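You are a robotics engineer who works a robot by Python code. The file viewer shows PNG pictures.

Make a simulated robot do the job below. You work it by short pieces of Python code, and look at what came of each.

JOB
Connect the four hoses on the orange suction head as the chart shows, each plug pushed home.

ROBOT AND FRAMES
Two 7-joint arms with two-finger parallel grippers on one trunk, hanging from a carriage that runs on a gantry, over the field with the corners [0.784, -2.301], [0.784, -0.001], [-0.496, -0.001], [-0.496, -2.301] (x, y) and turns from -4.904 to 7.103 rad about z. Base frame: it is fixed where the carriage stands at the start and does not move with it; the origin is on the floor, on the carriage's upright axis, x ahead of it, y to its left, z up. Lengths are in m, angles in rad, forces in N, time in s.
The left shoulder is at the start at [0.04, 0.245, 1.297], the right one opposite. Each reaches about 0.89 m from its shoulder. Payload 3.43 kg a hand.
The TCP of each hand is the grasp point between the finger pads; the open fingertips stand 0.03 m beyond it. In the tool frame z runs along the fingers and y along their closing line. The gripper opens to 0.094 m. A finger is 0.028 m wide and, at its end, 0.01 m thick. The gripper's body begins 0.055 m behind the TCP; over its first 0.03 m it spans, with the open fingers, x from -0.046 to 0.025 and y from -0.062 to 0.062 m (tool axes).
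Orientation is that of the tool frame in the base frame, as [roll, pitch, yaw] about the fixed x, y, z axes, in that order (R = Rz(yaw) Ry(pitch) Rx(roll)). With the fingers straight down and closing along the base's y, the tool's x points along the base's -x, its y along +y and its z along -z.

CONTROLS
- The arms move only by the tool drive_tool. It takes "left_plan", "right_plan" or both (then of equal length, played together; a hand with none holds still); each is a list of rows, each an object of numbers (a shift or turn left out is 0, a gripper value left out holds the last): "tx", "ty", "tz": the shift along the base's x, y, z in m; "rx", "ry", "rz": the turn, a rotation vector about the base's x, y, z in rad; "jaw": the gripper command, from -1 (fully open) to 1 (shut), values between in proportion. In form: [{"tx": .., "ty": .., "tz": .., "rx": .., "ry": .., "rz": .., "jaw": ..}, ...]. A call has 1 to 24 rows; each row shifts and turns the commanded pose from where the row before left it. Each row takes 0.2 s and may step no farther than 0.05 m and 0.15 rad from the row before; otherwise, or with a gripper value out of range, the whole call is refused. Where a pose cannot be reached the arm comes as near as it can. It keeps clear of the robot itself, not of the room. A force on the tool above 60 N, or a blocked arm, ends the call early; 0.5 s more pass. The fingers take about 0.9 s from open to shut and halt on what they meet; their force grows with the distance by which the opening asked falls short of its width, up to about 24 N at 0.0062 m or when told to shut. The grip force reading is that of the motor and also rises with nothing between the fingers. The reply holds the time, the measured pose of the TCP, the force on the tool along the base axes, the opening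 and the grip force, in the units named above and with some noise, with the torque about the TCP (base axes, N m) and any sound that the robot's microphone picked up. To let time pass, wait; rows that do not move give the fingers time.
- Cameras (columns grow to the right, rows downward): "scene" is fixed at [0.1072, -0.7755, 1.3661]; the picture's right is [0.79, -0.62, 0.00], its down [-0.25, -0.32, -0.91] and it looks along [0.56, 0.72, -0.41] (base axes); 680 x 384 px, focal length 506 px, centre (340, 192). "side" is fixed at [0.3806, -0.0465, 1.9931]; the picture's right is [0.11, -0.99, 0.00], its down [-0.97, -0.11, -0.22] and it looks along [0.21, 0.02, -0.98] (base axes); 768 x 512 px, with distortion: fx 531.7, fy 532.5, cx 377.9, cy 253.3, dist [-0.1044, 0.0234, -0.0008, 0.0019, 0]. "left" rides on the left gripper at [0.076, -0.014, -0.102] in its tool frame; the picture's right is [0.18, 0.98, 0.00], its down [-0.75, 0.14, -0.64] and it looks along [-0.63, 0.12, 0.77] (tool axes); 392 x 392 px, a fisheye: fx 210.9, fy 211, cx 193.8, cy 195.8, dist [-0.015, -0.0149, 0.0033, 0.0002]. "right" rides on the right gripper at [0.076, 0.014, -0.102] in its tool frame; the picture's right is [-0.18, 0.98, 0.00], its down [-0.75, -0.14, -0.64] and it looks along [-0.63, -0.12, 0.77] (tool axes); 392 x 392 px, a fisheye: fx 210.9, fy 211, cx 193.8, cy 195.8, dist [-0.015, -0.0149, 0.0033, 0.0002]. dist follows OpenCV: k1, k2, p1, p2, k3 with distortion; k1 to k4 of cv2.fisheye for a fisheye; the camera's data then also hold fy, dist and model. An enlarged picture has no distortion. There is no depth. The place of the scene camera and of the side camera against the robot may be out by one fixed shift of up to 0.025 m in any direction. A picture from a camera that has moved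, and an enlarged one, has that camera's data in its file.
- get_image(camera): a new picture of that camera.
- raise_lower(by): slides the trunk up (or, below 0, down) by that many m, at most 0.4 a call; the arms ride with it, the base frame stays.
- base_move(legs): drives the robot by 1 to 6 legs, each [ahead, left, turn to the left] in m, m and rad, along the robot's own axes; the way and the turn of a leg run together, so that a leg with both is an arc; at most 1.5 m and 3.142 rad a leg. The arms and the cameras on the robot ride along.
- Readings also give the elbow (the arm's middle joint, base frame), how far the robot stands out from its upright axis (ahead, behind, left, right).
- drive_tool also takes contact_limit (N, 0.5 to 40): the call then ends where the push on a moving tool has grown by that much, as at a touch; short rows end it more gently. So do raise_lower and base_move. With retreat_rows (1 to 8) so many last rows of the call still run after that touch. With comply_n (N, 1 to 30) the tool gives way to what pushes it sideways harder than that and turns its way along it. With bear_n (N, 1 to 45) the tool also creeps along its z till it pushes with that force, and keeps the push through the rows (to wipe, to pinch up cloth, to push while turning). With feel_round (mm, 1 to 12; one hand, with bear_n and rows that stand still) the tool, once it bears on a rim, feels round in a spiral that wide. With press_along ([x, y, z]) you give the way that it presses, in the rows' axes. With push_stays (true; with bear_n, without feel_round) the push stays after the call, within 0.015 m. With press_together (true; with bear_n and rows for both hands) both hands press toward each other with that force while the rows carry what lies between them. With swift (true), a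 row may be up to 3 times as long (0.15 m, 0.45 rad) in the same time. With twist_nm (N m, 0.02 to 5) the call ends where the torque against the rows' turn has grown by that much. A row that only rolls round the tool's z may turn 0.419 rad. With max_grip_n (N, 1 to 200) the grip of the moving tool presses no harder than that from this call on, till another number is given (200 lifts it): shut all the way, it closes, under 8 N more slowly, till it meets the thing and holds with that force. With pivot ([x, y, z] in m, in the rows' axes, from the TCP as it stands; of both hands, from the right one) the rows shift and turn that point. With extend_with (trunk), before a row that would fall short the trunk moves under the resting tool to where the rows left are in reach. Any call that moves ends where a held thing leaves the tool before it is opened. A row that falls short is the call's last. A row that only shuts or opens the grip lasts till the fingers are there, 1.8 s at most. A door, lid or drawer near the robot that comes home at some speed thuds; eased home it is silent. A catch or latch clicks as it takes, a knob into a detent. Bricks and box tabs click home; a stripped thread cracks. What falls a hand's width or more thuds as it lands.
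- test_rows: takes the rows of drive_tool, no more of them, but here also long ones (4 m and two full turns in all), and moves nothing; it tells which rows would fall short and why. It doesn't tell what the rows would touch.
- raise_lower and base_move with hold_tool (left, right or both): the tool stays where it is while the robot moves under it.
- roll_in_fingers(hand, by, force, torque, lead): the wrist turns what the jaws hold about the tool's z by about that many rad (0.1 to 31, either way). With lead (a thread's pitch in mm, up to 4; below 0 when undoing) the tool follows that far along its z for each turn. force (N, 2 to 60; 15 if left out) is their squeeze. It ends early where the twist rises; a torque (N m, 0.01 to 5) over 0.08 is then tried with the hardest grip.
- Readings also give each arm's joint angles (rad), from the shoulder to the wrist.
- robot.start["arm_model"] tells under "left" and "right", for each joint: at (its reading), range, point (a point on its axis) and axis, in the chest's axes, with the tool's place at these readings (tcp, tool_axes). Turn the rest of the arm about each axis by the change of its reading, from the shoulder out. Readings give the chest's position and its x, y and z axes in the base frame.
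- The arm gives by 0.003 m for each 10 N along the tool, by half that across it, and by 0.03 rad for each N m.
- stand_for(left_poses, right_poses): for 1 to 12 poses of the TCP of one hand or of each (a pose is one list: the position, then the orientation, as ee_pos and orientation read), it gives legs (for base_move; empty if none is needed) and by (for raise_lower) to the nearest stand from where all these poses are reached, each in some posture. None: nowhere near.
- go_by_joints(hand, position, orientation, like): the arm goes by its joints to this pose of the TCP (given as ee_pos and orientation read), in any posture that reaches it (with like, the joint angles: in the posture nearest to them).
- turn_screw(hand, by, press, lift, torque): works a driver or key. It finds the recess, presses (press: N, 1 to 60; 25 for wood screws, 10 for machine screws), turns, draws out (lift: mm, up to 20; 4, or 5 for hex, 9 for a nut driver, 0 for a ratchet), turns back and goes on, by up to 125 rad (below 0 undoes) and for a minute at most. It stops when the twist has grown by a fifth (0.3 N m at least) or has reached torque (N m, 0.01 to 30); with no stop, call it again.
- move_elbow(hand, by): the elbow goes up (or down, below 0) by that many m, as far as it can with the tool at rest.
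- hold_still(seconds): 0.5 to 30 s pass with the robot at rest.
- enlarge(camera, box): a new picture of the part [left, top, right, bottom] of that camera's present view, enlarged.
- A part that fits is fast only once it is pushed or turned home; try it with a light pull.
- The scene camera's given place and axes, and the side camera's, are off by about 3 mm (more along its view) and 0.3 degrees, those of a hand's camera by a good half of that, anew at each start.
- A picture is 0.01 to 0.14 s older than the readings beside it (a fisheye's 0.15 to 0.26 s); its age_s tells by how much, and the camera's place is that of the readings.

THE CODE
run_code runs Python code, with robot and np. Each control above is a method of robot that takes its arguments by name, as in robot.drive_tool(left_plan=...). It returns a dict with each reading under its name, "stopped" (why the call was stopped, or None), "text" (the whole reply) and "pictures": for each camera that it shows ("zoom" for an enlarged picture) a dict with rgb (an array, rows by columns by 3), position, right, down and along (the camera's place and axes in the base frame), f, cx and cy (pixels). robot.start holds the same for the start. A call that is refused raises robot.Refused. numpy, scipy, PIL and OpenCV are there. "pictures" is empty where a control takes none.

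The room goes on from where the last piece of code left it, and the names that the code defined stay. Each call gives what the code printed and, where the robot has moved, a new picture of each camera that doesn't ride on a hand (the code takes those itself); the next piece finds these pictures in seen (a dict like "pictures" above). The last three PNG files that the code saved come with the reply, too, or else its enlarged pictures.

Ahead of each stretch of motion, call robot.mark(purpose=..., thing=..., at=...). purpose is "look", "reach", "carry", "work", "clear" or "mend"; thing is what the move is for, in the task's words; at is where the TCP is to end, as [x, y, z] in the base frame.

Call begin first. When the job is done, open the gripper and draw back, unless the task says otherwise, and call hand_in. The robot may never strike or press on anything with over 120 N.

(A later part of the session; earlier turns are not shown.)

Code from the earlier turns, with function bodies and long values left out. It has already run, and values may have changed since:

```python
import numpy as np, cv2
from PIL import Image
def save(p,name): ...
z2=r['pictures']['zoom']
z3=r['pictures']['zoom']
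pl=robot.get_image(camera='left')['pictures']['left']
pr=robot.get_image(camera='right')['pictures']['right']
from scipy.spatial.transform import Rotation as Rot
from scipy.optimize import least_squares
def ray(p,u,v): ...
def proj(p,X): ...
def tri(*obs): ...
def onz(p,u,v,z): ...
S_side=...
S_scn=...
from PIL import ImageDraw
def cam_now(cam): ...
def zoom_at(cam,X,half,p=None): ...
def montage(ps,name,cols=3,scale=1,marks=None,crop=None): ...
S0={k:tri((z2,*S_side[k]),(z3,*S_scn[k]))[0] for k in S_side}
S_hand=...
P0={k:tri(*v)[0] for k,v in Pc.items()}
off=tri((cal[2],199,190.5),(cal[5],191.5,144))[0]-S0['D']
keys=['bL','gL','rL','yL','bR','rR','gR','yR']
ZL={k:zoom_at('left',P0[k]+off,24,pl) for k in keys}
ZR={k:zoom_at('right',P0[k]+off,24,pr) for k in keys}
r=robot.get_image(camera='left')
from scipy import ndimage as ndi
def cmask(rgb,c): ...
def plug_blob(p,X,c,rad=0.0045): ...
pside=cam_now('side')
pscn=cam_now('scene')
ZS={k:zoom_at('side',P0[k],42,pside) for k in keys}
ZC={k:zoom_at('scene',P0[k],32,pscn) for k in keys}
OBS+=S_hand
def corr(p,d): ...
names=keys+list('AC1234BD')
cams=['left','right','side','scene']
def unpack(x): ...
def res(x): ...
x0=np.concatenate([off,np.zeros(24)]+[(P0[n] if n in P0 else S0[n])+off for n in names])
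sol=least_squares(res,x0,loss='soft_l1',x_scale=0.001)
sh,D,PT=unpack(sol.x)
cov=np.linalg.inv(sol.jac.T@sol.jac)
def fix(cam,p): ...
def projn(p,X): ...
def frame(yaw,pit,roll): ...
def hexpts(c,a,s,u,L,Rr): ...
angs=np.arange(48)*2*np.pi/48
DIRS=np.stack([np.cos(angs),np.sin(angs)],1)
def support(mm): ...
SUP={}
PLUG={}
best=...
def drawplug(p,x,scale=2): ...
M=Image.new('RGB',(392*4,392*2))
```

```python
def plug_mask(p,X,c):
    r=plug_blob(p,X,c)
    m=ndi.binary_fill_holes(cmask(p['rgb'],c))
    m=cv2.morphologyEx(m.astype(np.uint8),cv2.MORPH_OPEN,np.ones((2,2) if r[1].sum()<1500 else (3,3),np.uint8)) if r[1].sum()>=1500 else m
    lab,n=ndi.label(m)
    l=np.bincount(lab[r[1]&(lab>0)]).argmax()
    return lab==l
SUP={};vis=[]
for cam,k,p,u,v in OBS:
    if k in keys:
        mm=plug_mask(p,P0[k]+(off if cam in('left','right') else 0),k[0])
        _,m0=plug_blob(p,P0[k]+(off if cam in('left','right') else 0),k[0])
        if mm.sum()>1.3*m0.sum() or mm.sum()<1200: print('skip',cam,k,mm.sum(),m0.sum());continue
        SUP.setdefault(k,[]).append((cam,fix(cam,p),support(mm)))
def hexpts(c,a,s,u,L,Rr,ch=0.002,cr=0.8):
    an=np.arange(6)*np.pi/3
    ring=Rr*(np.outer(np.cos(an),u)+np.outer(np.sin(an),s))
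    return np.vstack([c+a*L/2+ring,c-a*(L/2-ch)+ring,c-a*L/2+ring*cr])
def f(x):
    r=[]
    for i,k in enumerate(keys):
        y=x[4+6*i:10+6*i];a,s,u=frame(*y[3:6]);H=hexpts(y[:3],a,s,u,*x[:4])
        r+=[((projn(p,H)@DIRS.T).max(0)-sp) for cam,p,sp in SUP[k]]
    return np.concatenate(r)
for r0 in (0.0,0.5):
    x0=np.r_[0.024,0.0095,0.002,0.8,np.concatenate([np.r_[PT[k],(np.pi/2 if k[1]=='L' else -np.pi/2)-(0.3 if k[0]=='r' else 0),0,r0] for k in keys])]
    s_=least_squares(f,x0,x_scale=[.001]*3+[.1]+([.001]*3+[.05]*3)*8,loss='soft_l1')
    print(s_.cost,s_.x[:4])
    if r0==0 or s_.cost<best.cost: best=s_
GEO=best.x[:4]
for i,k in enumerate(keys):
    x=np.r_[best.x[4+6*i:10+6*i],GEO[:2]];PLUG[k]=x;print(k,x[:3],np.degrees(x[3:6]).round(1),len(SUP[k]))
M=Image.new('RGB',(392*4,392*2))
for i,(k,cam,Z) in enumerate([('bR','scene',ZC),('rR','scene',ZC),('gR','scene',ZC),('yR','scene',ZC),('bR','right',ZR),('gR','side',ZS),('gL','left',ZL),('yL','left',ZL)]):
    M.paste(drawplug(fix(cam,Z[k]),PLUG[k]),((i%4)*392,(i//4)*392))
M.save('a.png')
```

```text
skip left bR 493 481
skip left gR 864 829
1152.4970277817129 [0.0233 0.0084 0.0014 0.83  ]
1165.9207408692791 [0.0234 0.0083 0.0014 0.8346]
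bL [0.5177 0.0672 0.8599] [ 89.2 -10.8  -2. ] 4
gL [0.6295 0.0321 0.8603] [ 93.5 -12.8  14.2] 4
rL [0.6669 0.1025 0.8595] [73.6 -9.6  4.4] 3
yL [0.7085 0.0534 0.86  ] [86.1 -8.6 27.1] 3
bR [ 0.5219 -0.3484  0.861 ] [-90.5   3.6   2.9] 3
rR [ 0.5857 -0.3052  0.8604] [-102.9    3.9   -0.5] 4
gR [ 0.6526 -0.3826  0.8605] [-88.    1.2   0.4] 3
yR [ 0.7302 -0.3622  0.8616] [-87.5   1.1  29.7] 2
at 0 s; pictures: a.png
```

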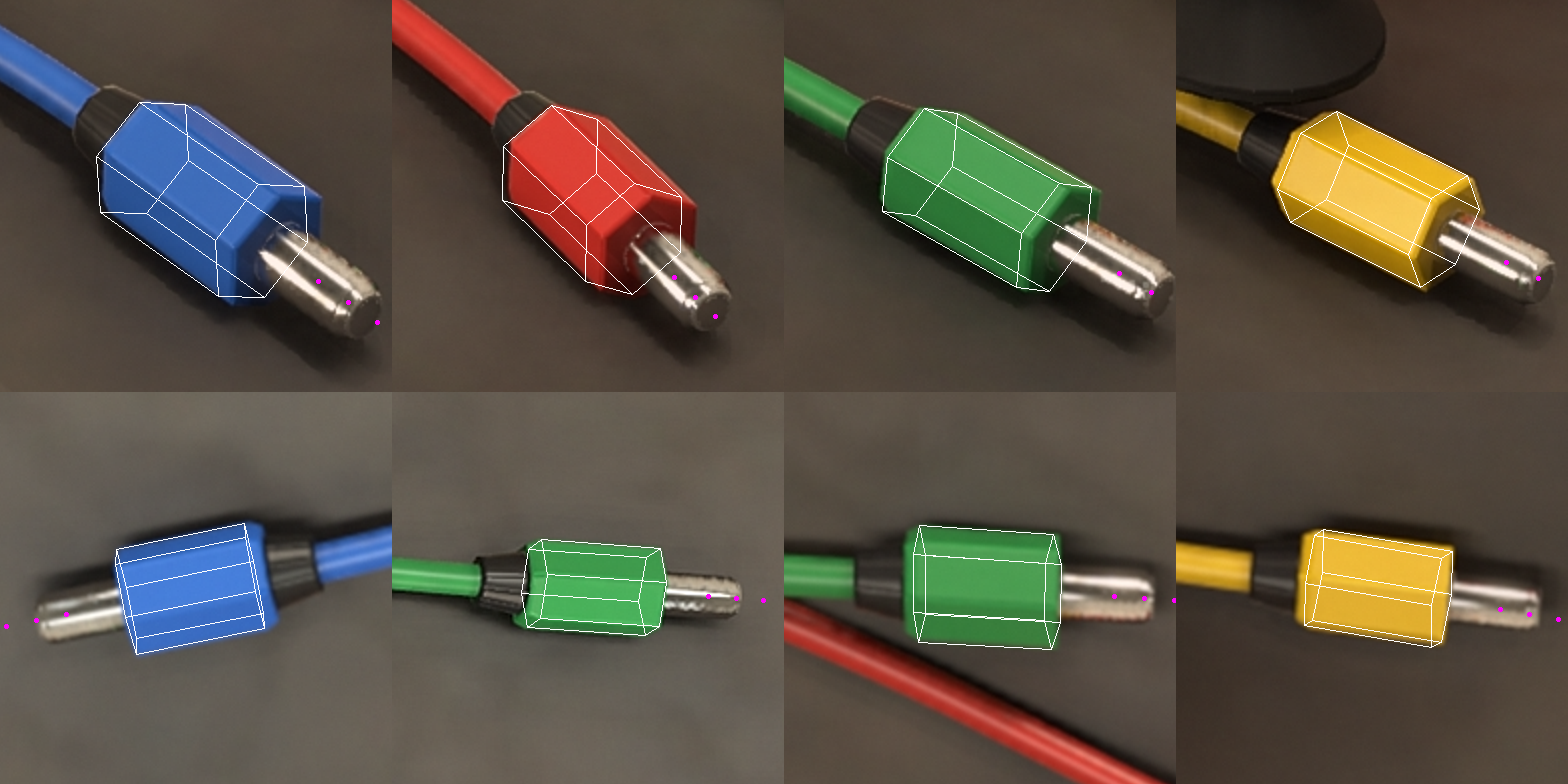

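```python
ends={'bL':(ZL,'left',(268,234),(137,208)),'gL':(ZL,'left',(289,221),(139,211)),'rL':(ZL,'left',(278,247),(140,191)),'yL':(ZL,'left',(285,227),(141,209)),
'bR':(ZR,'right',(130,225),(270,194)),'rR':(ZR,'right',(119,204),(253,204)),'gR':(ZR,'right',(136,211),(253,187)),'yR':(ZR,'right',(139,208),(228,190))}
for k,(Z,cam,t,b) in ends.items():
    p=fix(cam,Z[k]);T=onz(p,*t,0.861);B=onz(p,*b,0.861);d=T-B
    print(k,T,B,np.linalg.norm(d).round(4),np.degrees(np.arctan2(d[1],d[0])).round(1), np.linalg.norm(T[:2]-PT[k][:2]).round(4))
za=robot.enlarge(camera='scene',box=[270,40,470,190])['pictures']['zoom']
zb=robot.enlarge(camera='side',box=[300,0,450,160])['pictures']['zoom']
zc=robot.enlarge(camera='scene',box=[430,215,550,305])['pictures']['zoom']
zd=robot.enlarge(camera='scene',box=[200,0,400,130])['pictures']['zoom']
montage([za,zb,zc,zd],'a.png',cols=2)
```

```text
bL [0.5161 0.0949 0.861 ] [0.5174 0.0479 0.861 ] 0.047 91.6 0.0272
gL [0.6253 0.0596 0.861 ] [0.631  0.0126 0.861 ] 0.0474 96.9 0.0272
rL [0.6711 0.1293 0.861 ] [0.6616 0.0832 0.861 ] 0.0471 78.4 0.0267
yL [0.7064 0.081  0.861 ] [0.7087 0.0339 0.861 ] 0.0471 92.9 0.0272
bR [ 0.5226 -0.3749  0.861 ] [ 0.5213 -0.3279  0.861 ] 0.047 -88.5 0.0264
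rR [ 0.5808 -0.3313  0.861 ] [ 0.5895 -0.2856  0.861 ] 0.0465 -100.8 0.0261
gR [ 0.6535 -0.4092  0.861 ] [ 0.6514 -0.3627  0.861 ] 0.0465 -87.4 0.0264
yR [ 0.7326 -0.3884  0.861 ] [ 0.7302 -0.3503  0.861 ] 0.0383 -86.4 0.0266
at 0 s; pictures: a.png
```

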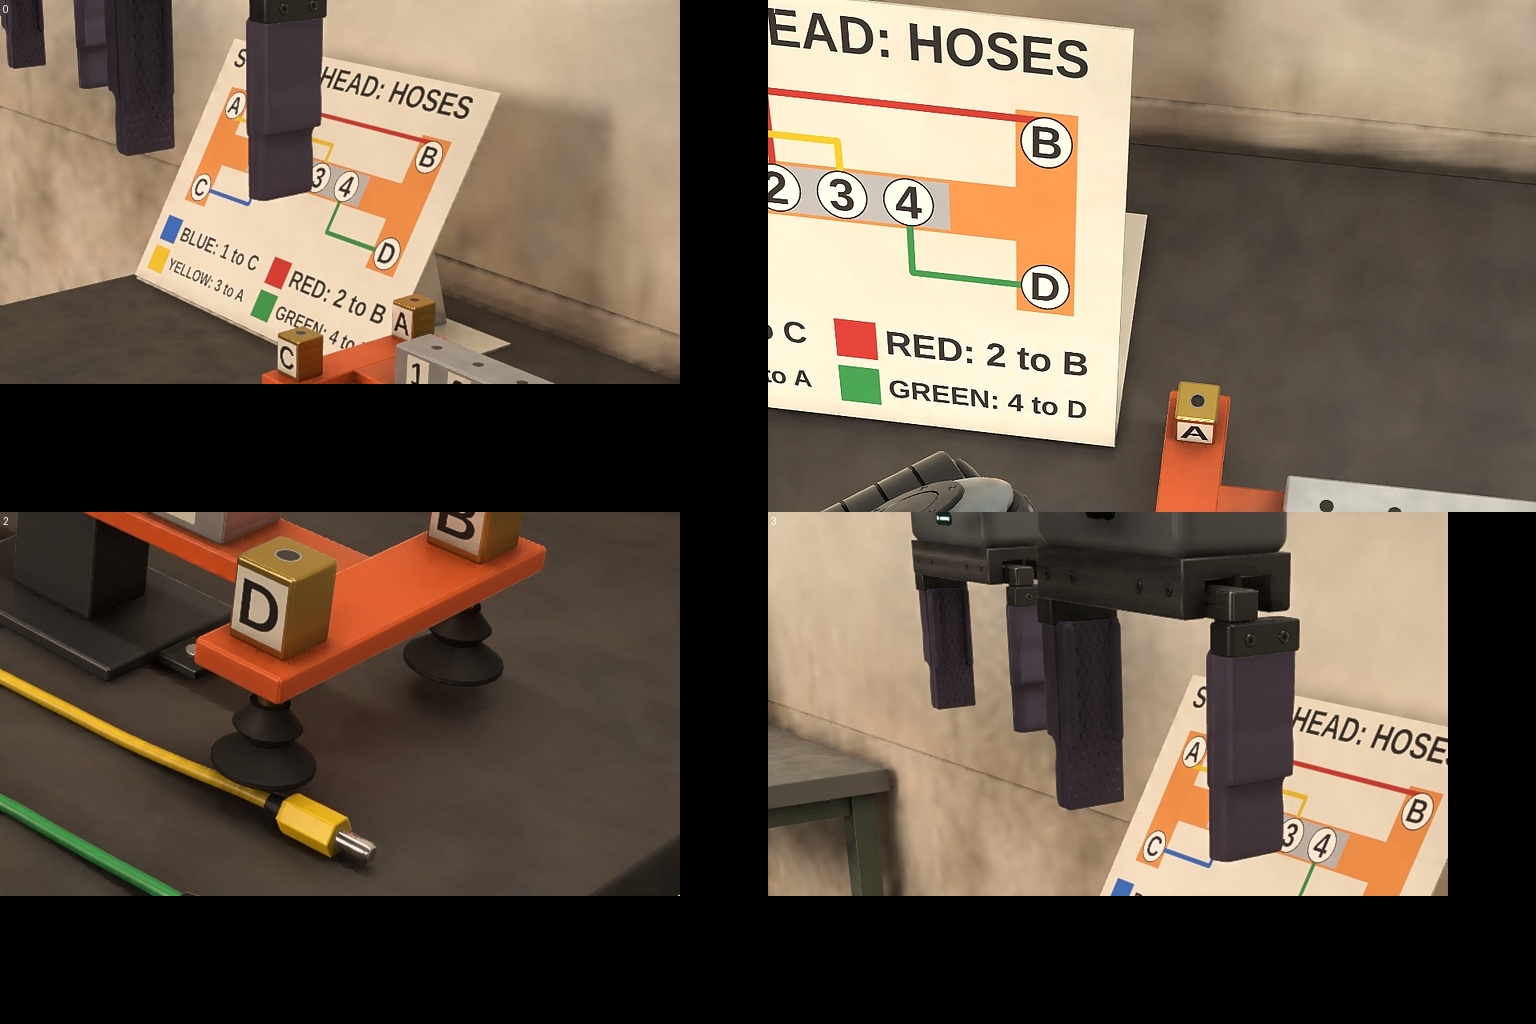

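```python
fa,fb,fc,fd=fix('scene',za),fix('side',zb),fix('scene',zc),fix('scene',zd)
print('chart TR',tri((fa,499,93),(fb,365,29)),'BR',onz(fb,347,446,0.853),'BL',onz(fa,137,276,0.853))
def on_vertical(p,u,v,xy):
    o,d=ray(p,u,v);t=(np.array(xy)-o[:2])@d[:2]/(d[:2]@d[:2]);return o+t*d
c=on_vertical(fc,263,253,PT['D'][:2]);print('cup',c,(316-211)/fc['f']*((c-fc['position'])@fc['along']))
f2=fix('side',z2)
print('frame near right corner',tri((fc,280,168),(f2,668,432)),'near left',tri((fc,196,128),(f2,594,426)))
print('D block corners',onz(f2,629,347,.9634),onz(f2,678,351,.9634),onz(f2,677,393,.9634))
print('manifold corners',onz(f2,212,183,.9634),onz(f2,544,219,.9634),onz(f2,541,280,.9634))
print('table',onz(fix('side',pside),236,299,.853),onz(fix('side',pside),581,67,.853),onz(fix('side',pside),573,330,.853))
st=robot.start
def pose(r,h): return np.array(r[h+'_ee_pos'],float),Rot.from_euler('xyz',r[h+'_orientation']).as_matrix()
mk=[]
for h in('left','right'):
    p,R=pose(st,h)
    for sx in(-1,1):
        for sy in(-1,1): mk+=[p+R@[sx*0.014,sy*0.047,0.03],p+R@[sx*0.014,sy*0.057,0.03]]
montage([fd],'a.png',scale=2,marks=mk)
AM=st['arm_model']
def fk(h,q,full=False):
    m=AM[h];R=np.eye(3);t=np.zeros(3);P=[];A=[]
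    for i in range(7):
        ax=np.array(m['axis'][i]);ax=ax/np.linalg.norm(ax);pt=np.array(m['point'][i])
        P.append(R@pt+t);A.append(R@ax)
        Ri=cv2.Rodrigues(ax*(q[i]-m['at'][i]))[0]
        t=R@(pt-Ri@pt)+t;R=R@Ri
    p=R@np.array(m['tcp'])+t;Rt=R@np.array(m['tool_axes']).T
    return (p,Rt,np.array(P),np.array(A)) if full else (p,Rt)
def ik(h,p,R,q0,chest,iters=60,w=0.05):
    rg=np.array(AM[h]['range']);q=np.array(q0,float);p=np.array(p)-chest;mid=rg.mean(1);hw=(rg[:,1]-rg[:,0])/2
    for it in range(iters):
        pp,RR,P,A=fk(h,q,True)
        e=np.r_[p-pp,0.3*cv2.Rodrigues(R@RR.T)[0].ravel()]
        J=np.vstack([np.cross(A,pp-P).T,0.3*A.T])
        Ji=J.T@np.linalg.inv(J@J.T+1e-4*np.eye(6))
        g=-w*((q-mid)/hw)**5*(it<iters-8)*4
        dq=Ji@e+(np.eye(7)-Ji@J)@g
        dq*=min(1,0.3/ (np.abs(dq).max()+1e-9))
        q=np.clip(q+dq,rg[:,0],rg[:,1])
    pp,RR,P,A=fk(h,q,True)
    return q,np.linalg.norm(p-pp)+0.3*np.linalg.norm(cv2.Rodrigues(R@RR.T)[0]),np.min(np.minimum(q-rg[:,0],rg[:,1]-q)),P[3]+chest
for h in('left','right'): print(fk(h,st[h+'_joint angles'],True)[2])
```

```text
chart TR (array([1.0291, 0.0496, 1.1154]), [0.0011793860442571066, 0.0011793860442570986]) BR [0.88  0.05  0.853] BL [0.8869 0.4708 0.853 ]
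cup [ 0.7389 -0.3308  0.869 ] 0.042275489074727696
frame near right corner (array([ 0.7155, -0.3506,  0.9265]), [0.0004475889884372636, 0.00044758898843761416]) near left (array([ 0.7154, -0.3092,  0.9251]), [0.0002722877233062327, 0.00027228772330636664])
D block corners [ 0.7508 -0.3163  0.9634] [ 0.7515 -0.3436  0.9634] [ 0.727  -0.3441  0.9634]
manifold corners [ 0.8222 -0.0757  0.9634] [ 0.8215 -0.2647  0.9634] [ 0.7848 -0.2652  0.9634]
table [0.4847 0.2769 0.853 ] [ 1.1287 -0.4479  0.853 ] [ 0.4996 -0.4457  0.853 ]
[[0.04   0.1732 0.    ]
 [0.04   0.2462 0.    ]
 [0.1261 0.254  0.0534]
 [0.3364 0.2445 0.1672]
 [0.5359 0.0413 0.1625]
 [0.5757 0.0697 0.1015]
 [0.5757 0.0696 0.0465]]
[[ 0.04   -0.1732  0.    ]
 [ 0.04   -0.2462  0.    ]
 [ 0.0721 -0.3092  0.0731]
 [ 0.175  -0.4424  0.2429]
 [ 0.3968 -0.274   0.1834]
 [ 0.44   -0.3024  0.1248]
 [ 0.4398 -0.3025  0.0698]]
at 0 s; pictures: a.png
```

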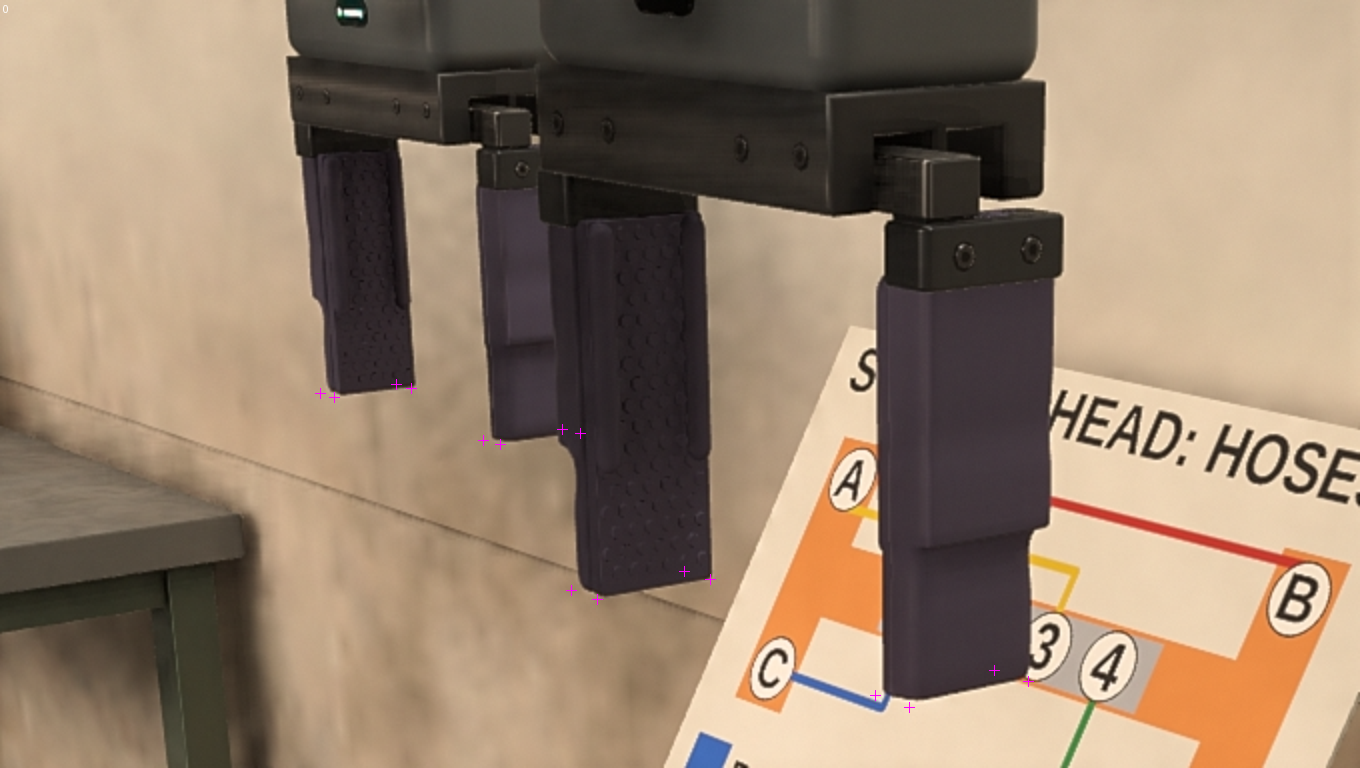

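```python
Zv=np.array([0,0,1.])
def Rtool(phi,tau):
    phi,tau=np.radians(phi),np.radians(tau);h=np.array([np.cos(phi),np.sin(phi),0])
    z=np.sin(tau)*h-np.cos(tau)*Zv;x=np.cos(tau)*h+np.sin(tau)*Zv
    return np.stack([x,np.cross(z,x),z],1)
YAW={'bL':91.6,'gL':96.5,'rL':78.4,'yL':92.9,'bR':-88.5,'rR':-100.8,'gR':-87.4,'yR':-86.4}
def hphi(k): return YAW[k]-180 if k[1]=='L' else YAW[k]+180
th=15
KP={'left':[],'right':[]}
for k in keys:
    h='left' if k[1]=='L' else 'right';t=0 if k[0]=='y' else th
    R=Rtool(hphi(k),-t);KP[h].append((k,PT[k]-R[:,2]*0.024,R))
for h,s,phi,t in(('left','A',-60,0),('right','3',15,th),('left','4',-20,th),('right','D',60,th),('left','2',-15,th),('right','B',70,th),('left','C',-60,th),('right','1',20,th)):
    R=Rtool(phi,90-t);KP[h].append((s,PT[s]+[0,0,0.014]-R[:,2]*0.024,R))
rng=np.random.default_rng(0)
Q0={'left':np.array([0.6,0.6,0,1.5,0,0,0]),'right':np.array([0.6,0.6,0,1.5,0,0,0])}
def bestik(h,p,R,chest,n=4):
    out=[]
    rg=np.array(AM[h]['range'])
    for i in range(n):
        q0=[Q0[h],np.array(st[h+'_joint angles'])*[1,1,1,1,1,1,0]][i] if i<2 else rng.uniform(rg[:,0],rg[:,1])*0.6
        out.append(ik(h,p,R,q0,chest,iters=40))
    return max(out,key=lambda o:o[2]-100*o[1])
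for chest in ([0.15,-0.17,1.3],[0.2,-0.17,1.3],[0.2,-0.17,1.2],[0.2,-0.17,1.4]):
    print(chest)
    for h in KP:
        for n,p,R in KP[h]:
            q,e,m,el=bestik(h,p,R,np.array(chest));print(' ',h,n,q.round(2),round(e,4),round(m,2),el.round(2))
```

```text
[0.15, -0.17, 1.3]
  left bL [ 1.61  0.55 -2.17  2.01 -1.29 -0.24 -1.67] 0.0 0.18 [0.49 0.23 1.29]
  left gL [ 1.6   0.35 -2.14  1.55 -1.27 -0.03 -1.83] 0.0 0.2 [0.52 0.17 1.29]
  left rL [ 1.58  0.52 -2.11  1.51 -1.23 -0.14 -2.33] 0.0 0.24 [0.5  0.22 1.29]
  left yL [ 1.54  0.49 -2.02  1.31 -1.11  0.09 -2.25] 0.0 0.35 [0.5  0.21 1.28]
  left A [ 1.    0.56 -1.55  0.8   0.38  0.84 -1.79] 0.0 0.77 [0.45 0.23 1.14]
  left 4 [ 0.97  0.3  -1.62  1.48  0.48 -0.78 -2.09] 0.0 0.7 [0.46 0.15 1.11]
  left 2 [ 0.87  0.49 -1.51  1.62  0.53 -0.77 -2.18] 0.0 0.82 [0.43 0.21 1.1 ]
  left C [ 0.92  1.01 -1.41  1.62 -0.06  0.39 -2.08] 0.0 0.89 [0.36 0.35 1.18]
  right bR [ 0.18  0.42 -0.78  2.03  0.47 -2.01  1.85] 0.0405 0.0 [ 0.27 -0.53  0.99]
  right rR [ 0.35  0.23 -0.76  1.74  0.45 -2.01  2.  ] 0.0495 0.0 [ 0.33 -0.47  0.99]
  right gR [ 1.91 -0.4   2.57  1.72  0.38  0.29 -1.08] 0.2372 0.0 [ 0.5  -0.3   1.38]
  right yR [ 0.48 -0.04 -0.11  1.35  0.07 -1.83  1.56] 0.0 0.18 [ 0.37 -0.4   1.01]
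  right 3 [ 0.87  0.49 -1.51  1.62  0.53 -0.77 -2.18] 0.0 0.82 [ 0.43 -0.55  1.1 ]
  right D [ 0.92  1.01 -1.41  1.62 -0.06  0.39 -2.08] 0.0 0.89 [ 0.36 -0.69  1.18]
  right B [ 1.23  0.55 -1.82  0.76  0.19  0.94 -1.77] 0.0 0.72 [ 0.48 -0.57  1.19]
  right 1 [ 0.94  0.3  -1.58  1.48  0.48 -0.76 -2.12] 0.0 0.7 [ 0.46 -0.49  1.1 ]
[0.2, -0.17, 1.3]
  left bL [ 1.6   0.56 -2.21  2.16 -1.3  -0.3  -1.53] 0.0 0.17 [0.54 0.23 1.29]
  left gL [ 1.61  0.4  -2.15  1.75 -1.27 -0.09 -1.69] 0.0 0.2 [0.56 0.19 1.3 ]
  left rL [ 1.59  0.6  -2.11  1.72 -1.25 -0.22 -2.21] 0.0 0.22 [0.54 0.24 1.29]
  left yL [ 1.53  0.6  -1.98  1.54 -1.13 -0.02 -2.15] 0.0 0.33 [0.53 0.25 1.27]
  left A [ 0.95  0.74 -1.51  1.13  0.32  0.71 -1.9 ] 0.0 1.05 [0.46 0.28 1.14]
  left 4 [ 0.91  0.34 -1.65  1.63  0.65 -0.85 -2.25] 0.0 0.74 [0.5  0.16 1.09]
  left 2 [ 1.02  0.52 -1.81  1.76  0.75 -0.9  -2.15] 0.0 0.72 [0.5  0.22 1.13]
  left C [ 0.45  1.03 -0.84  1.79 -0.32  0.3  -2.27] 0.0 0.73 [0.34 0.35 1.13]
  right bR [-0.12  0.23 -0.45  2.17 -0.18 -2.01  2.18] 0.0354 0.0 [ 0.23 -0.48  0.97]
  right rR [ 1.62  0.23 -2.16  1.81 -1.25 -0.04 -1.4 ] 0.0 0.21 [ 0.58 -0.47  1.3 ]
  right gR [ 0.3   0.36 -0.68  1.8   0.57 -2.01  1.57] 0.0136 0.0 [ 0.36 -0.52  1.  ]
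  right yR [ 0.39  0.08 -0.35  1.53  0.62 -1.93  1.22] 0.0 0.08 [ 0.39 -0.43  1.  ]
  right 3 [ 0.82  0.53 -1.56  1.77  0.71 -0.82 -2.34] 0.0 0.67 [ 0.47 -0.56  1.09]
  right D [ 0.75  1.11 -1.28  1.79 -0.08  0.32 -2.14] 0.0 0.72 [ 0.37 -0.71  1.18]
  right B [ 1.21  0.74 -1.75  1.11  0.06  0.78 -1.92] 0.0 0.82 [ 0.49 -0.62  1.2 ]
  right 1 [ 0.91  0.34 -1.65  1.63  0.65 -0.85 -2.25] 0.0 0.74 [ 0.5  -0.5   1.09]
[0.2, -0.17, 1.2]
  left bL [ 1.94  0.56 -2.22  2.36 -1.3  -0.04 -1.43] 0.0 0.16 [0.53 0.24 1.29]
  left gL [ 1.91  0.41 -2.2   1.92 -1.27  0.12 -1.61] 0.0 0.19 [0.55 0.19 1.29]
  left rL [ 1.89  0.61 -2.2   1.89 -1.3  -0.02 -2.13] 0.0 0.17 [0.52 0.25 1.27]
  left yL [ 1.79  0.63 -2.05  1.69 -1.21  0.13 -2.05] 0.0 0.26 [0.53 0.25 1.25]
  left A [ 1.03  0.89 -1.39  1.4   0.11  0.58 -1.91] 0.0 1.09 [0.45 0.32 1.08]
  left 4 [ 1.09  0.4  -1.6   1.83  0.43 -1.05 -2.09] 0.0 0.68 [0.53 0.18 1.05]
  left 2 [ 0.95  0.59 -1.47  1.97  0.52 -1.03 -2.26] 0.0 0.55 [0.48 0.24 1.03]
  left C [ 0.51  1.11 -0.7   1.96 -0.44  0.23 -2.09] 0.0 0.55 [0.34 0.37 1.07]
  right bR [-1.15  2.57  1.01  2.31 -1.3   0.01 -1.34] 0.1188 0.0 [ 0.52 -0.58  1.31]
  right rR [-1.15  2.57  1.05  2.03 -1.3   0.14 -1.3 ] 0.1899 0.0 [ 0.52 -0.58  1.31]
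  right gR [-1.15  2.57  0.93  1.9  -1.26  0.08 -1.81] 0.1064 0.0 [ 0.52 -0.58  1.3 ]
  right yR [ 1.76  0.53 -2.02  1.58 -1.22  0.16 -2.16] 0.0 0.25 [ 0.54 -0.56  1.24]
  right 3 [ 1.02  0.6  -1.54  1.97  0.51 -1.04 -2.18] 0.0 0.54 [ 0.49 -0.58  1.05]
  right D [ 0.5   1.11 -0.68  1.96 -0.45  0.23 -2.09] 0.0 0.55 [ 0.34 -0.71  1.06]
  right B [ 1.35  0.86 -1.65  1.31 -0.15  0.71 -1.92] 0.0 0.92 [ 0.48 -0.65  1.14]
  right 1 [ 1.08  0.4  -1.59  1.83  0.43 -1.05 -2.1 ] 0.0 0.68 [ 0.53 -0.52  1.05]
[0.2, -0.17, 1.4]
  left bL [ 1.25  0.57 -2.08  1.88 -1.27 -0.52 -1.74] 0.0 0.2 [0.52 0.24 1.29]
  left gL [ 1.39  0.34 -2.18  1.5  -1.15 -0.2  -1.81] 0.0 0.32 [0.56 0.16 1.32]
  left rL [ 0.12  0.25 -0.35  1.6   0.2  -1.66  1.5 ] 0.0 0.34 [0.31 0.15 1.07]
  left yL [ 1.3   0.52 -1.96  1.31 -1.01 -0.1  -2.29] 0.0 0.46 [0.53 0.22 1.31]
  left A [ 0.81  0.44 -1.51  0.59  0.52  0.96 -1.82] 0.0 0.56 [0.47 0.19 1.18]
  left 4 [ 0.73  0.24 -1.63  1.34  0.7  -0.61 -2.26] 0.0 0.64 [0.46 0.13 1.15]
  left 2 [ 0.66  0.42 -1.55  1.49  0.75 -0.59 -2.32] 0.0 0.68 [0.44 0.19 1.15]
  left C [ 0.76  0.96 -1.51  1.53  0.13  0.44 -2.18] 0.0 0.82 [0.39 0.34 1.24]
  right bR [ 0.1   0.47 -0.99  1.89  0.79 -1.84  1.74] 0.0 0.17 [ 0.29 -0.55  1.09]
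  right rR [ 0.07  0.14 -0.55  1.68 -0.14 -1.85  2.43] 0.0 0.16 [ 0.29 -0.45  1.07]
  right gR [ 1.4   0.35 -2.18  1.47 -1.12 -0.22 -2.01] 0.0 0.34 [ 0.56 -0.51  1.33]
  right yR [ 0.47 -0.15 -0.19  1.07  1.32 -1.52  0.43] 0.0 0.15 [ 0.42 -0.36  1.12]
  right 3 [ 0.66  0.43 -1.54  1.49  0.75 -0.59 -2.32] 0.0 0.68 [ 0.44 -0.53  1.15]
  right D [ 0.76  0.96 -1.51  1.53  0.13  0.44 -2.18] 0.0 0.82 [ 0.39 -0.68  1.24]
  right B [ 1.04  0.51 -1.83  0.69  0.35  0.94 -1.8 ] 0.0 0.65 [ 0.5  -0.56  1.24]
  right 1 [ 0.73  0.24 -1.63  1.34  0.7  -0.61 -2.26] 0.0 0.64 [ 0.46 -0.47  1.15]
at 0 s; pictures: none, as the robot has not moved
```

```python
print('pole',onz(fix('left',pl),328,58,0.02),onz(fix('scene',pscn),85,376,0.02))
B=np.array([0.2,-0.17,0])
def eul(R): return [float(v) for v in Rot.from_matrix(R).as_euler('xyz')]
RL0=Rtool(hphi('yL'),0);RR0=Rtool(hphi('yR'),10)
hovL=np.array([0.703,0.060,1.03]);hovR=np.array([0.728,-0.400,1.03])
qn=np.array([1.6,0.55,-2.05,1.55,-1.15,0,-2.1])
qL=ik('left',hovL-B,RL0,qn,np.array([0,0,1.298]));qR=ik('right',hovR-B,RR0,qn,np.array([0,0,1.298]))
print(qL,qR)
for h,q1 in(('left',qL[0]),('right',qR[0])):
    q0=np.array(st[h+'_joint angles'])
    for s in np.linspace(0,1,9):
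        p,R,P,A=fk(h,q0+(q1-q0)*s,True);print(h,round(s,2),(p+[0,0,1.298]).round(2),(P[3]+[0,0,1.298]).round(2))
```

```text
pole [0.246  0.9038 0.02  ] [0.2418 0.8849 0.02  ]
(array([ 1.9111,  0.6557, -2.0709,  1.7476, -1.2417,  0.214 , -2.0313]), np.float64(1.3877787807814457e-16), np.float64(0.22437925816218063), array([0.314 , 0.4311, 1.3791])) (array([ 1.8458,  0.719 , -2.0047,  1.6371, -1.1724,  0.3041, -2.2732]), np.float64(2.7194799110210365e-16), np.float64(0.29367864829003576), array([ 0.3069, -0.4481,  1.3595]))
left 0.0 [0.58 0.07 1.21] [0.34 0.24 1.47]
left 0.12 [0.58 0.1  1.19] [0.34 0.27 1.46]
left 0.25 [0.57 0.12 1.16] [0.34 0.29 1.45]
left 0.38 [0.57 0.14 1.14] [0.34 0.32 1.44]
left 0.5 [0.56 0.16 1.12] [0.34 0.34 1.43]
left 0.62 [0.55 0.18 1.09] [0.34 0.37 1.41]
left 0.75 [0.54 0.2  1.07] [0.33 0.39 1.4 ]
left 0.88 [0.52 0.22 1.05] [0.32 0.41 1.39]
left 1.0 [0.5  0.23 1.03] [0.31 0.43 1.38]
right 0.0 [ 0.44 -0.3   1.23] [ 0.17 -0.44  1.54]
right 0.12 [ 0.43 -0.42  1.25] [ 0.1  -0.5   1.51]
right 0.25 [ 0.41 -0.49  1.21] [ 0.05 -0.55  1.45]
right 0.38 [ 0.4  -0.5   1.14] [ 0.04 -0.58  1.37]
right 0.5 [ 0.42 -0.45  1.08] [ 0.07 -0.59  1.3 ]
right 0.62 [ 0.45 -0.37  1.04] [ 0.13 -0.57  1.26]
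right 0.75 [ 0.48 -0.29  1.02] [ 0.2  -0.54  1.26]
right 0.88 [ 0.5  -0.23  1.02] [ 0.27 -0.5   1.29]
right 1.0 [ 0.53 -0.23  1.03] [ 0.31 -0.45  1.36]
at 0 s; pictures: none, as the robot has not moved
```

```python
L=lambda v:[float(x) for x in v]
def show(r):
    global last
    last=r
    print('t',r.get('time'),'stopped',r['stopped'])
    for h in('left','right'):
        p,R=pose(r,h);z=R[:,2];x=R[:,0];y=R[:,1]
        phi=np.degrees(np.arctan2(y[0],-y[1]));hh=np.array([np.cos(np.radians(phi)),np.sin(np.radians(phi)),0])
        print(h,p,'phi %.1f tau %.1f yz %.3f'%(phi,np.degrees(np.arctan2(z@hh,-z[2])),y[2]),'w',r[h+'_width'],'g',r[h+'_grip_force'],'F',r[h+'_ft_force'],'T',r[h+'_ft_torque'],'q',np.round(r[h+'_joint angles'],2))
robot.mark(purpose='reach',thing='yellow hose plugs',at=L(hovR))
r=robot.go_by_joints(hand='right',position=L(hovR-B),orientation=eul(RR0),like=L(qR[0]));show(r)
robot.mark(purpose='reach',thing='yellow hose plugs',at=L(hovL))
r=robot.go_by_joints(hand='left',position=L(hovL-B),orientation=eul(RL0),like=L(qL[0]));show(r);print(r['text'])
```

```text
t 6.1 stopped None
left [0.5754 0.0685 1.2082] phi -180.0 tau -0.0 yz -0.003 w 0.0939 g 0.1 F [-0.7, 0.0, 0.2] T [-0.01, 0.0, 0.0] q [ 2.12  0.08 -2.04  1.12 -1.46  0.67  2.52]
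right [ 0.5286 -0.23    1.0294] phi 93.5 tau 10.1 yz -0.003 w 0.0938 g 0.2 F [-1.0, 0.1, -0.6] T [0.01, 0.03, -0.04] q [ 1.81  0.73 -1.95  1.62 -1.21  0.29 -2.29]
t 11.6 stopped None
left [0.503  0.23   1.0301] phi -87.3 tau -0.1 yz -0.003 w 0.0939 g 0.1 F [0.4, 0.6, 0.4] T [0.04, 0.01, 0.03] q [ 1.94  0.65 -2.11  1.76 -1.21  0.23 -2.02]
right [ 0.5282 -0.2302  1.0295] phi 93.5 tau 10.1 yz -0.003 w 0.0938 g 0.0 F [0.5, 0.2, -0.7] T [-0.02, -0.01, -0.03] q [ 1.83  0.72 -1.98  1.63 -1.19  0.3  -2.28]
time: 11.6
left_ee_pos: [0.503, 0.23, 1.0301]
left_orientation: [-3.139, 0.001, -1.524]
left_ft_force: [0.4, 0.6, 0.4]
left_ft_torque: [0.04, 0.01, 0.03]
left_width: 0.0939
left_grip_force: 0.1
left_joint angles: [1.937, 0.649, -2.11, 1.756, -1.211, 0.227, -2.023]
left_elbow: [0.3141, 0.429, 1.3862]
right_ee_pos: [0.5282, -0.2302, 1.0295]
right_orientation: [-3.139, -0.176, 1.631]
right_ft_force: [0.5, 0.2, -0.7]
right_ft_torque: [-0.02, -0.01, -0.03]
right_width: 0.0938
right_grip_force: 0.0
right_joint angles: [1.831, 0.721, -1.983, 1.63, -1.187, 0.3, -2.279]
right_elbow: [0.3057, -0.4495, 1.3605]
trunk travel left (down, up): [-0.45, 0.331]
robot x, y, heading: [0.0011, -0.0026, 0.0]
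stands out: [0.592, 0.094, 0.511, 0.529]
chest position: [0.0002, -0.0012, 1.2976]
chest axes: [[1.0, 0.0, 0.0], [0.0, 1.0, 0.0001], [0.0, -0.0001, 1.0]]
at 12 s; pictures: scene, side
```

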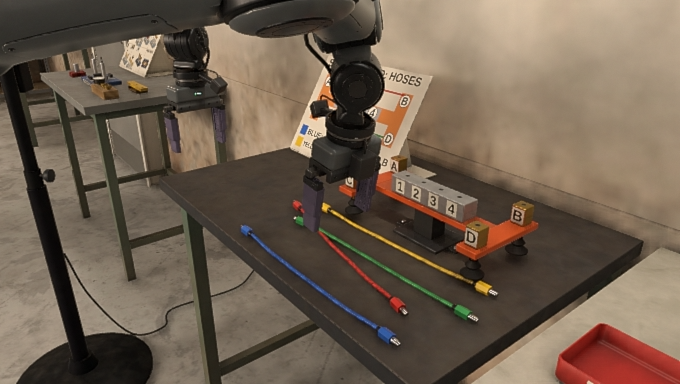

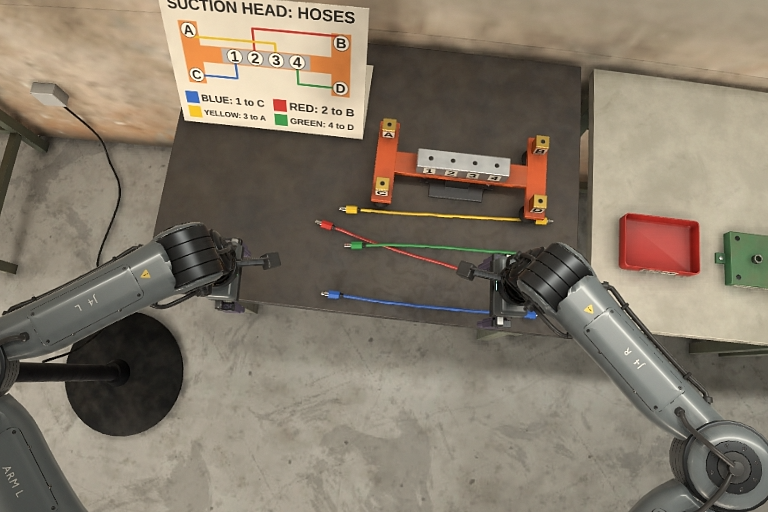

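```python
def camtool(r,h,p):
    t,R=pose(r,h);return R.T@(p['position']-t),R.T@np.stack([p['right'],p['down'],p['along']],1)
for h,p0_ in(('left',pl),('right',pr)):
    print(h,camtool(st,h,p0_)[0],camtool(last,h,cam_now(h))[0]);print(camtool(last,h,cam_now(h))[1])
def box(t,R,xs,ys,zs): return [t+R@[x,y,z] for x in xs for y in ys for z in zs]
t,R=pose(last,'right')
mk=box(t,R,(-.014,.014),(-.047,.047),(.03,))+box(t,R,(-.025,.025),(-.06,.06),(-.055,))+box(t,R,(-.046,),(-.06,.06),(-.085,))+box(t,R,(.0875,),(.014,),(-.0925,))
ze=fix('scene',robot.enlarge(camera='scene',box=[230,70,450,240])['pictures']['zoom'])
t2,R2=pose(last,'left')
mk+=box(t2,R2,(-.014,.014),(-.047,.047),(.03,))+box(t2,R2,(-.025,.025),(-.06,.06),(-.055,))
zf=fix('scene',robot.enlarge(camera='scene',box=[130,40,280,160])['pictures']['zoom'])
montage([ze,zf],'a.png',cols=1,scale=1.6,marks=mk)
```

```text
left [ 0.0762 -0.0143 -0.1051] [ 0.0768 -0.0143 -0.1047]
[[ 0.1845 -0.7539 -0.6305]
 [ 0.9828  0.1402  0.1201]
 [-0.0021 -0.6418  0.7668]]
right [ 0.0774  0.0159 -0.1022] [ 0.0778  0.0149 -0.1035]
[[-0.1847 -0.7539 -0.6305]
 [ 0.9828 -0.1407 -0.1197]
 [ 0.0016 -0.6418  0.7669]]
at 12 s; pictures: a.png
```

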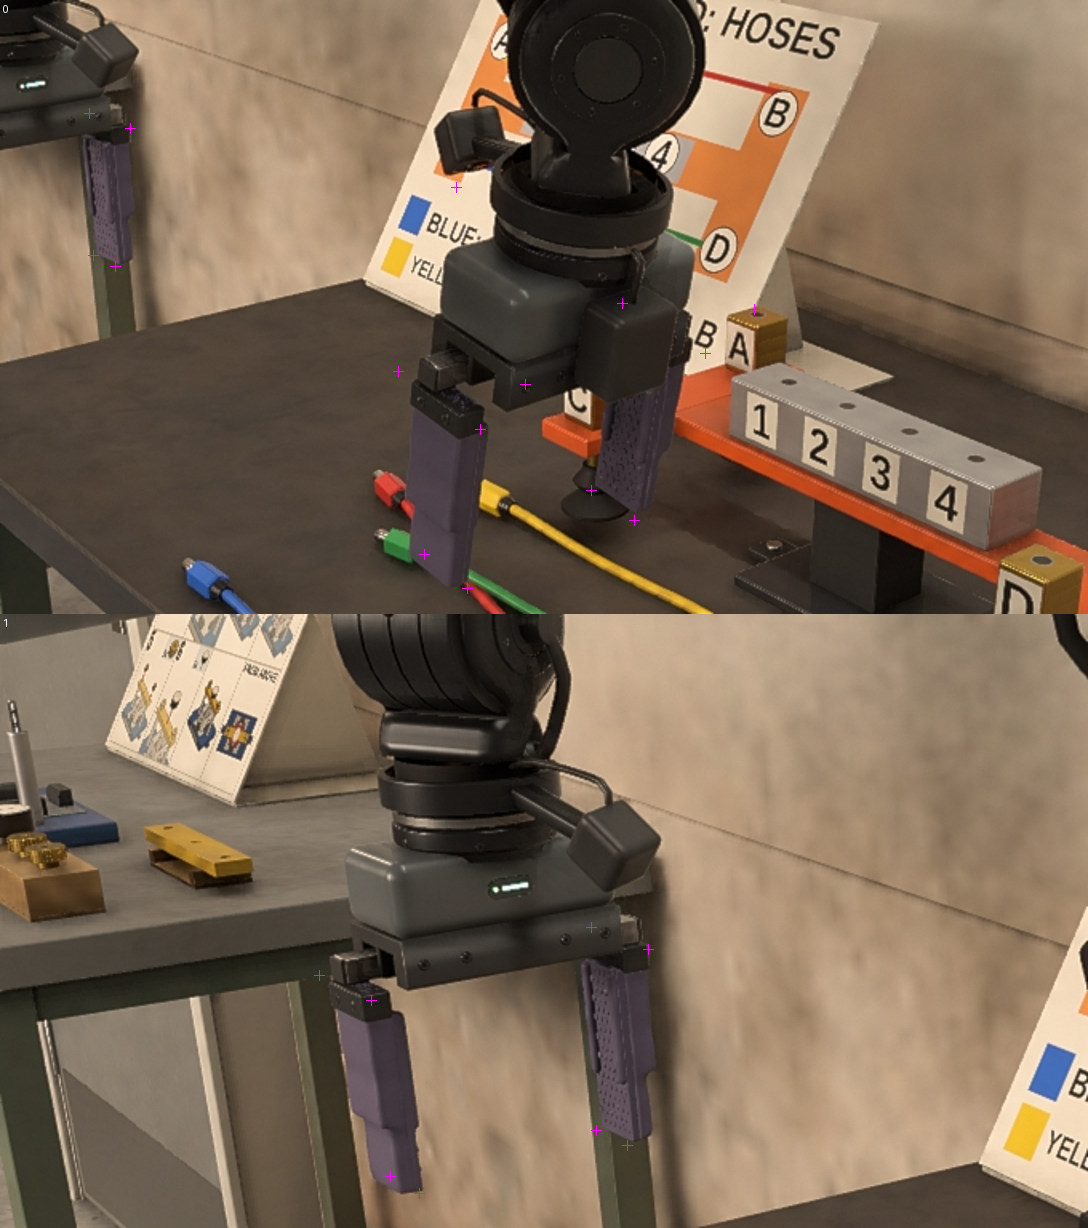

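```python
robot.mark(purpose='reach',thing='yellow hose plugs',at=L(hovL))
r=robot.base_move(legs=[[0.2,-0.168,0.0]]);show(r);print(r['robot x, y, heading'],r['chest position'])
HV={}
def snap(h): 
    return cam_now(h)
cl,cr=snap('left'),snap('right')
montage([cl,cr],'a.png',scale=2,marks=[PT[k] for k in PT])
```

```text
t 13.7 stopped None
left [0.7046 0.0648 1.0298] phi -87.3 tau -0.1 yz -0.003 w 0.0939 g 0.1 F [0.0, 0.7, -0.6] T [0.03, 0.0, -0.02] q [ 1.94  0.65 -2.11  1.75 -1.21  0.23 -2.02]
right [ 0.7282 -0.395   1.0314] phi 93.4 tau 10.1 yz -0.003 w 0.0938 g 0.0 F [-0.1, -0.8, -0.1] T [-0.01, -0.01, 0.04] q [ 1.83  0.72 -1.98  1.63 -1.19  0.3  -2.28]
[0.2016, -0.1691, -0.001] [0.2, -0.1651, 1.2998]
at 14 s; pictures: scene, side, a.png
```

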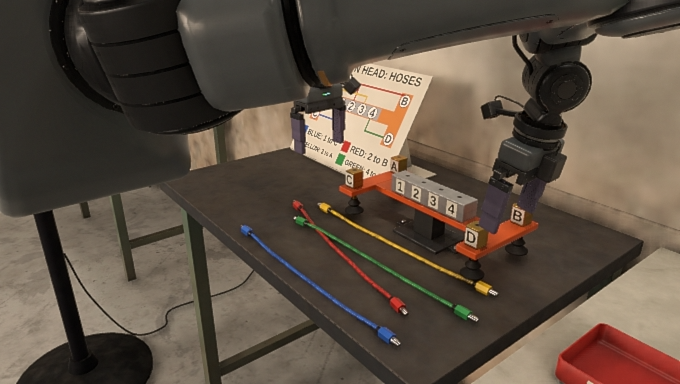

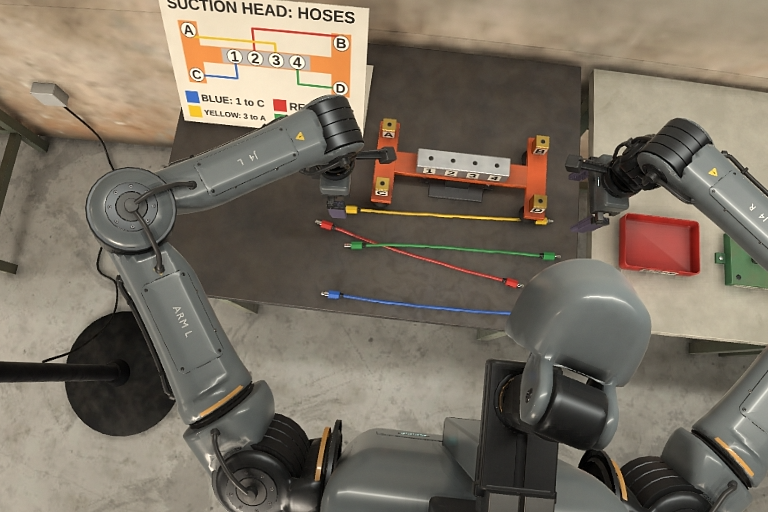

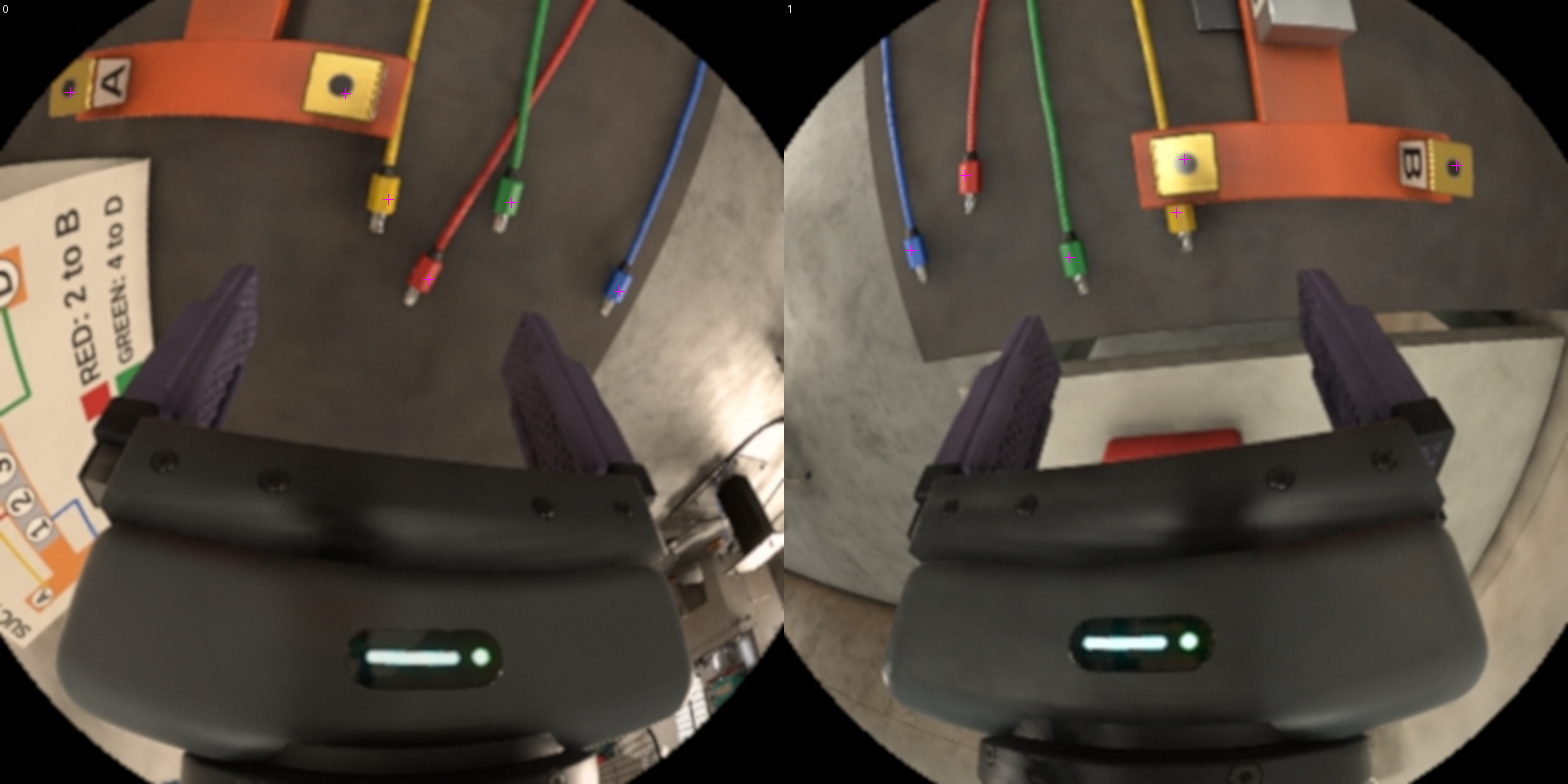

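```python
CT={'left':[camtool(st,'left',pl)],'right':[camtool(st,'right',pr)]}
def logct(r):
    for h in CT: CT[h].append(camtool(r,h,cam_now(h)))
logct(last)
def hole_center(p,X,rad=0.0045):
    u,v=proj(p,X);dist=np.linalg.norm(X-p['position']);rp=rad*p['f']/((X-p['position'])@p['along'])
    g=p['rgb'].astype(float)[...,:2].mean(2);g=cv2.GaussianBlur(g,(0,0),0.8)
    H,W=g.shape;yy,xx=np.mgrid[:H,:W];win=(xx-u)**2+(yy-v)**2<(2.4*rp)**2
    lo,hi=np.percentile(g[win],4),np.percentile(g[win],65)
    m=(g<(lo+hi)/2)
    lab,n=ndi.label(ndi.binary_opening(m,iterations=1));best=None
    for i in range(1,n+1):
        mm=lab==i;a=mm.sum()
        if a<0.15*np.pi*rp**2 or a>2.2*np.pi*rp**2: continue
        mm=ndi.binary_fill_holes(mm);c=np.array(ndi.center_of_mass(mm))[::-1];d=np.hypot(c[0]-u,c[1]-v)
        if d<2*rp and(best is None or d<best[0]): best=(d,c,mm.sum()/(np.pi*rp**2))
    return None if best is None else best[1:]
ims=[];NEW=[]
for h,p,ks in(('left',cl,['A','C','yL','gL','rL','bL']),('right',cr,['D','B','gR','rR','bR'])):
    for k in ks:
        z=zoom_at(h,PT[k],30,p)
        if k in keys:
            mm=plug_mask(z,PT[k],k[0]);c=np.array(ndi.center_of_mass(mm))[::-1]
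        else:
            c=hole_center(z,PT[k]);print(k,c)
            if c is None: continue
            c=c[0]
        NEW.append((h,k,z,c[0],c[1]));zz=dict(z);zz['rgb']=cv2.circle(np.ascontiguousarray(z['rgb'].astype(np.uint8)).copy(),(int(round(c[0])),int(round(c[1]))),2,(0,255,255),-1);ims.append(zz)
montage(ims,'a.png',cols=4,marks=list(PT.values()))
FT={}
for h,p in(('left',cl),('right',cr)):
    t,R=pose(last,h)
    FT[h]=[zoom_at(h,t+R@[0,s*0.049,0.025],36,p) for s in(-1,1)]
mk=sum([box(*pose(last,h),(-.014,.014),(-.047,.047),(.03,)) for h in FT],[])
montage(FT['left']+FT['right'],'b.png',cols=2,scale=1.5,marks=mk)
```

```text
A (array([223.9177, 242.1631]), np.float64(1.5716669750147927))
C (array([201.0248, 206.8747]), np.float64(1.4995688898995545))
D (array([204.4683, 234.1797]), np.float64(0.9992621224505827))
B (array([131.5798, 253.3356]), np.float64(1.1262539307895743))
at 14 s; pictures: a.png, b.png
```

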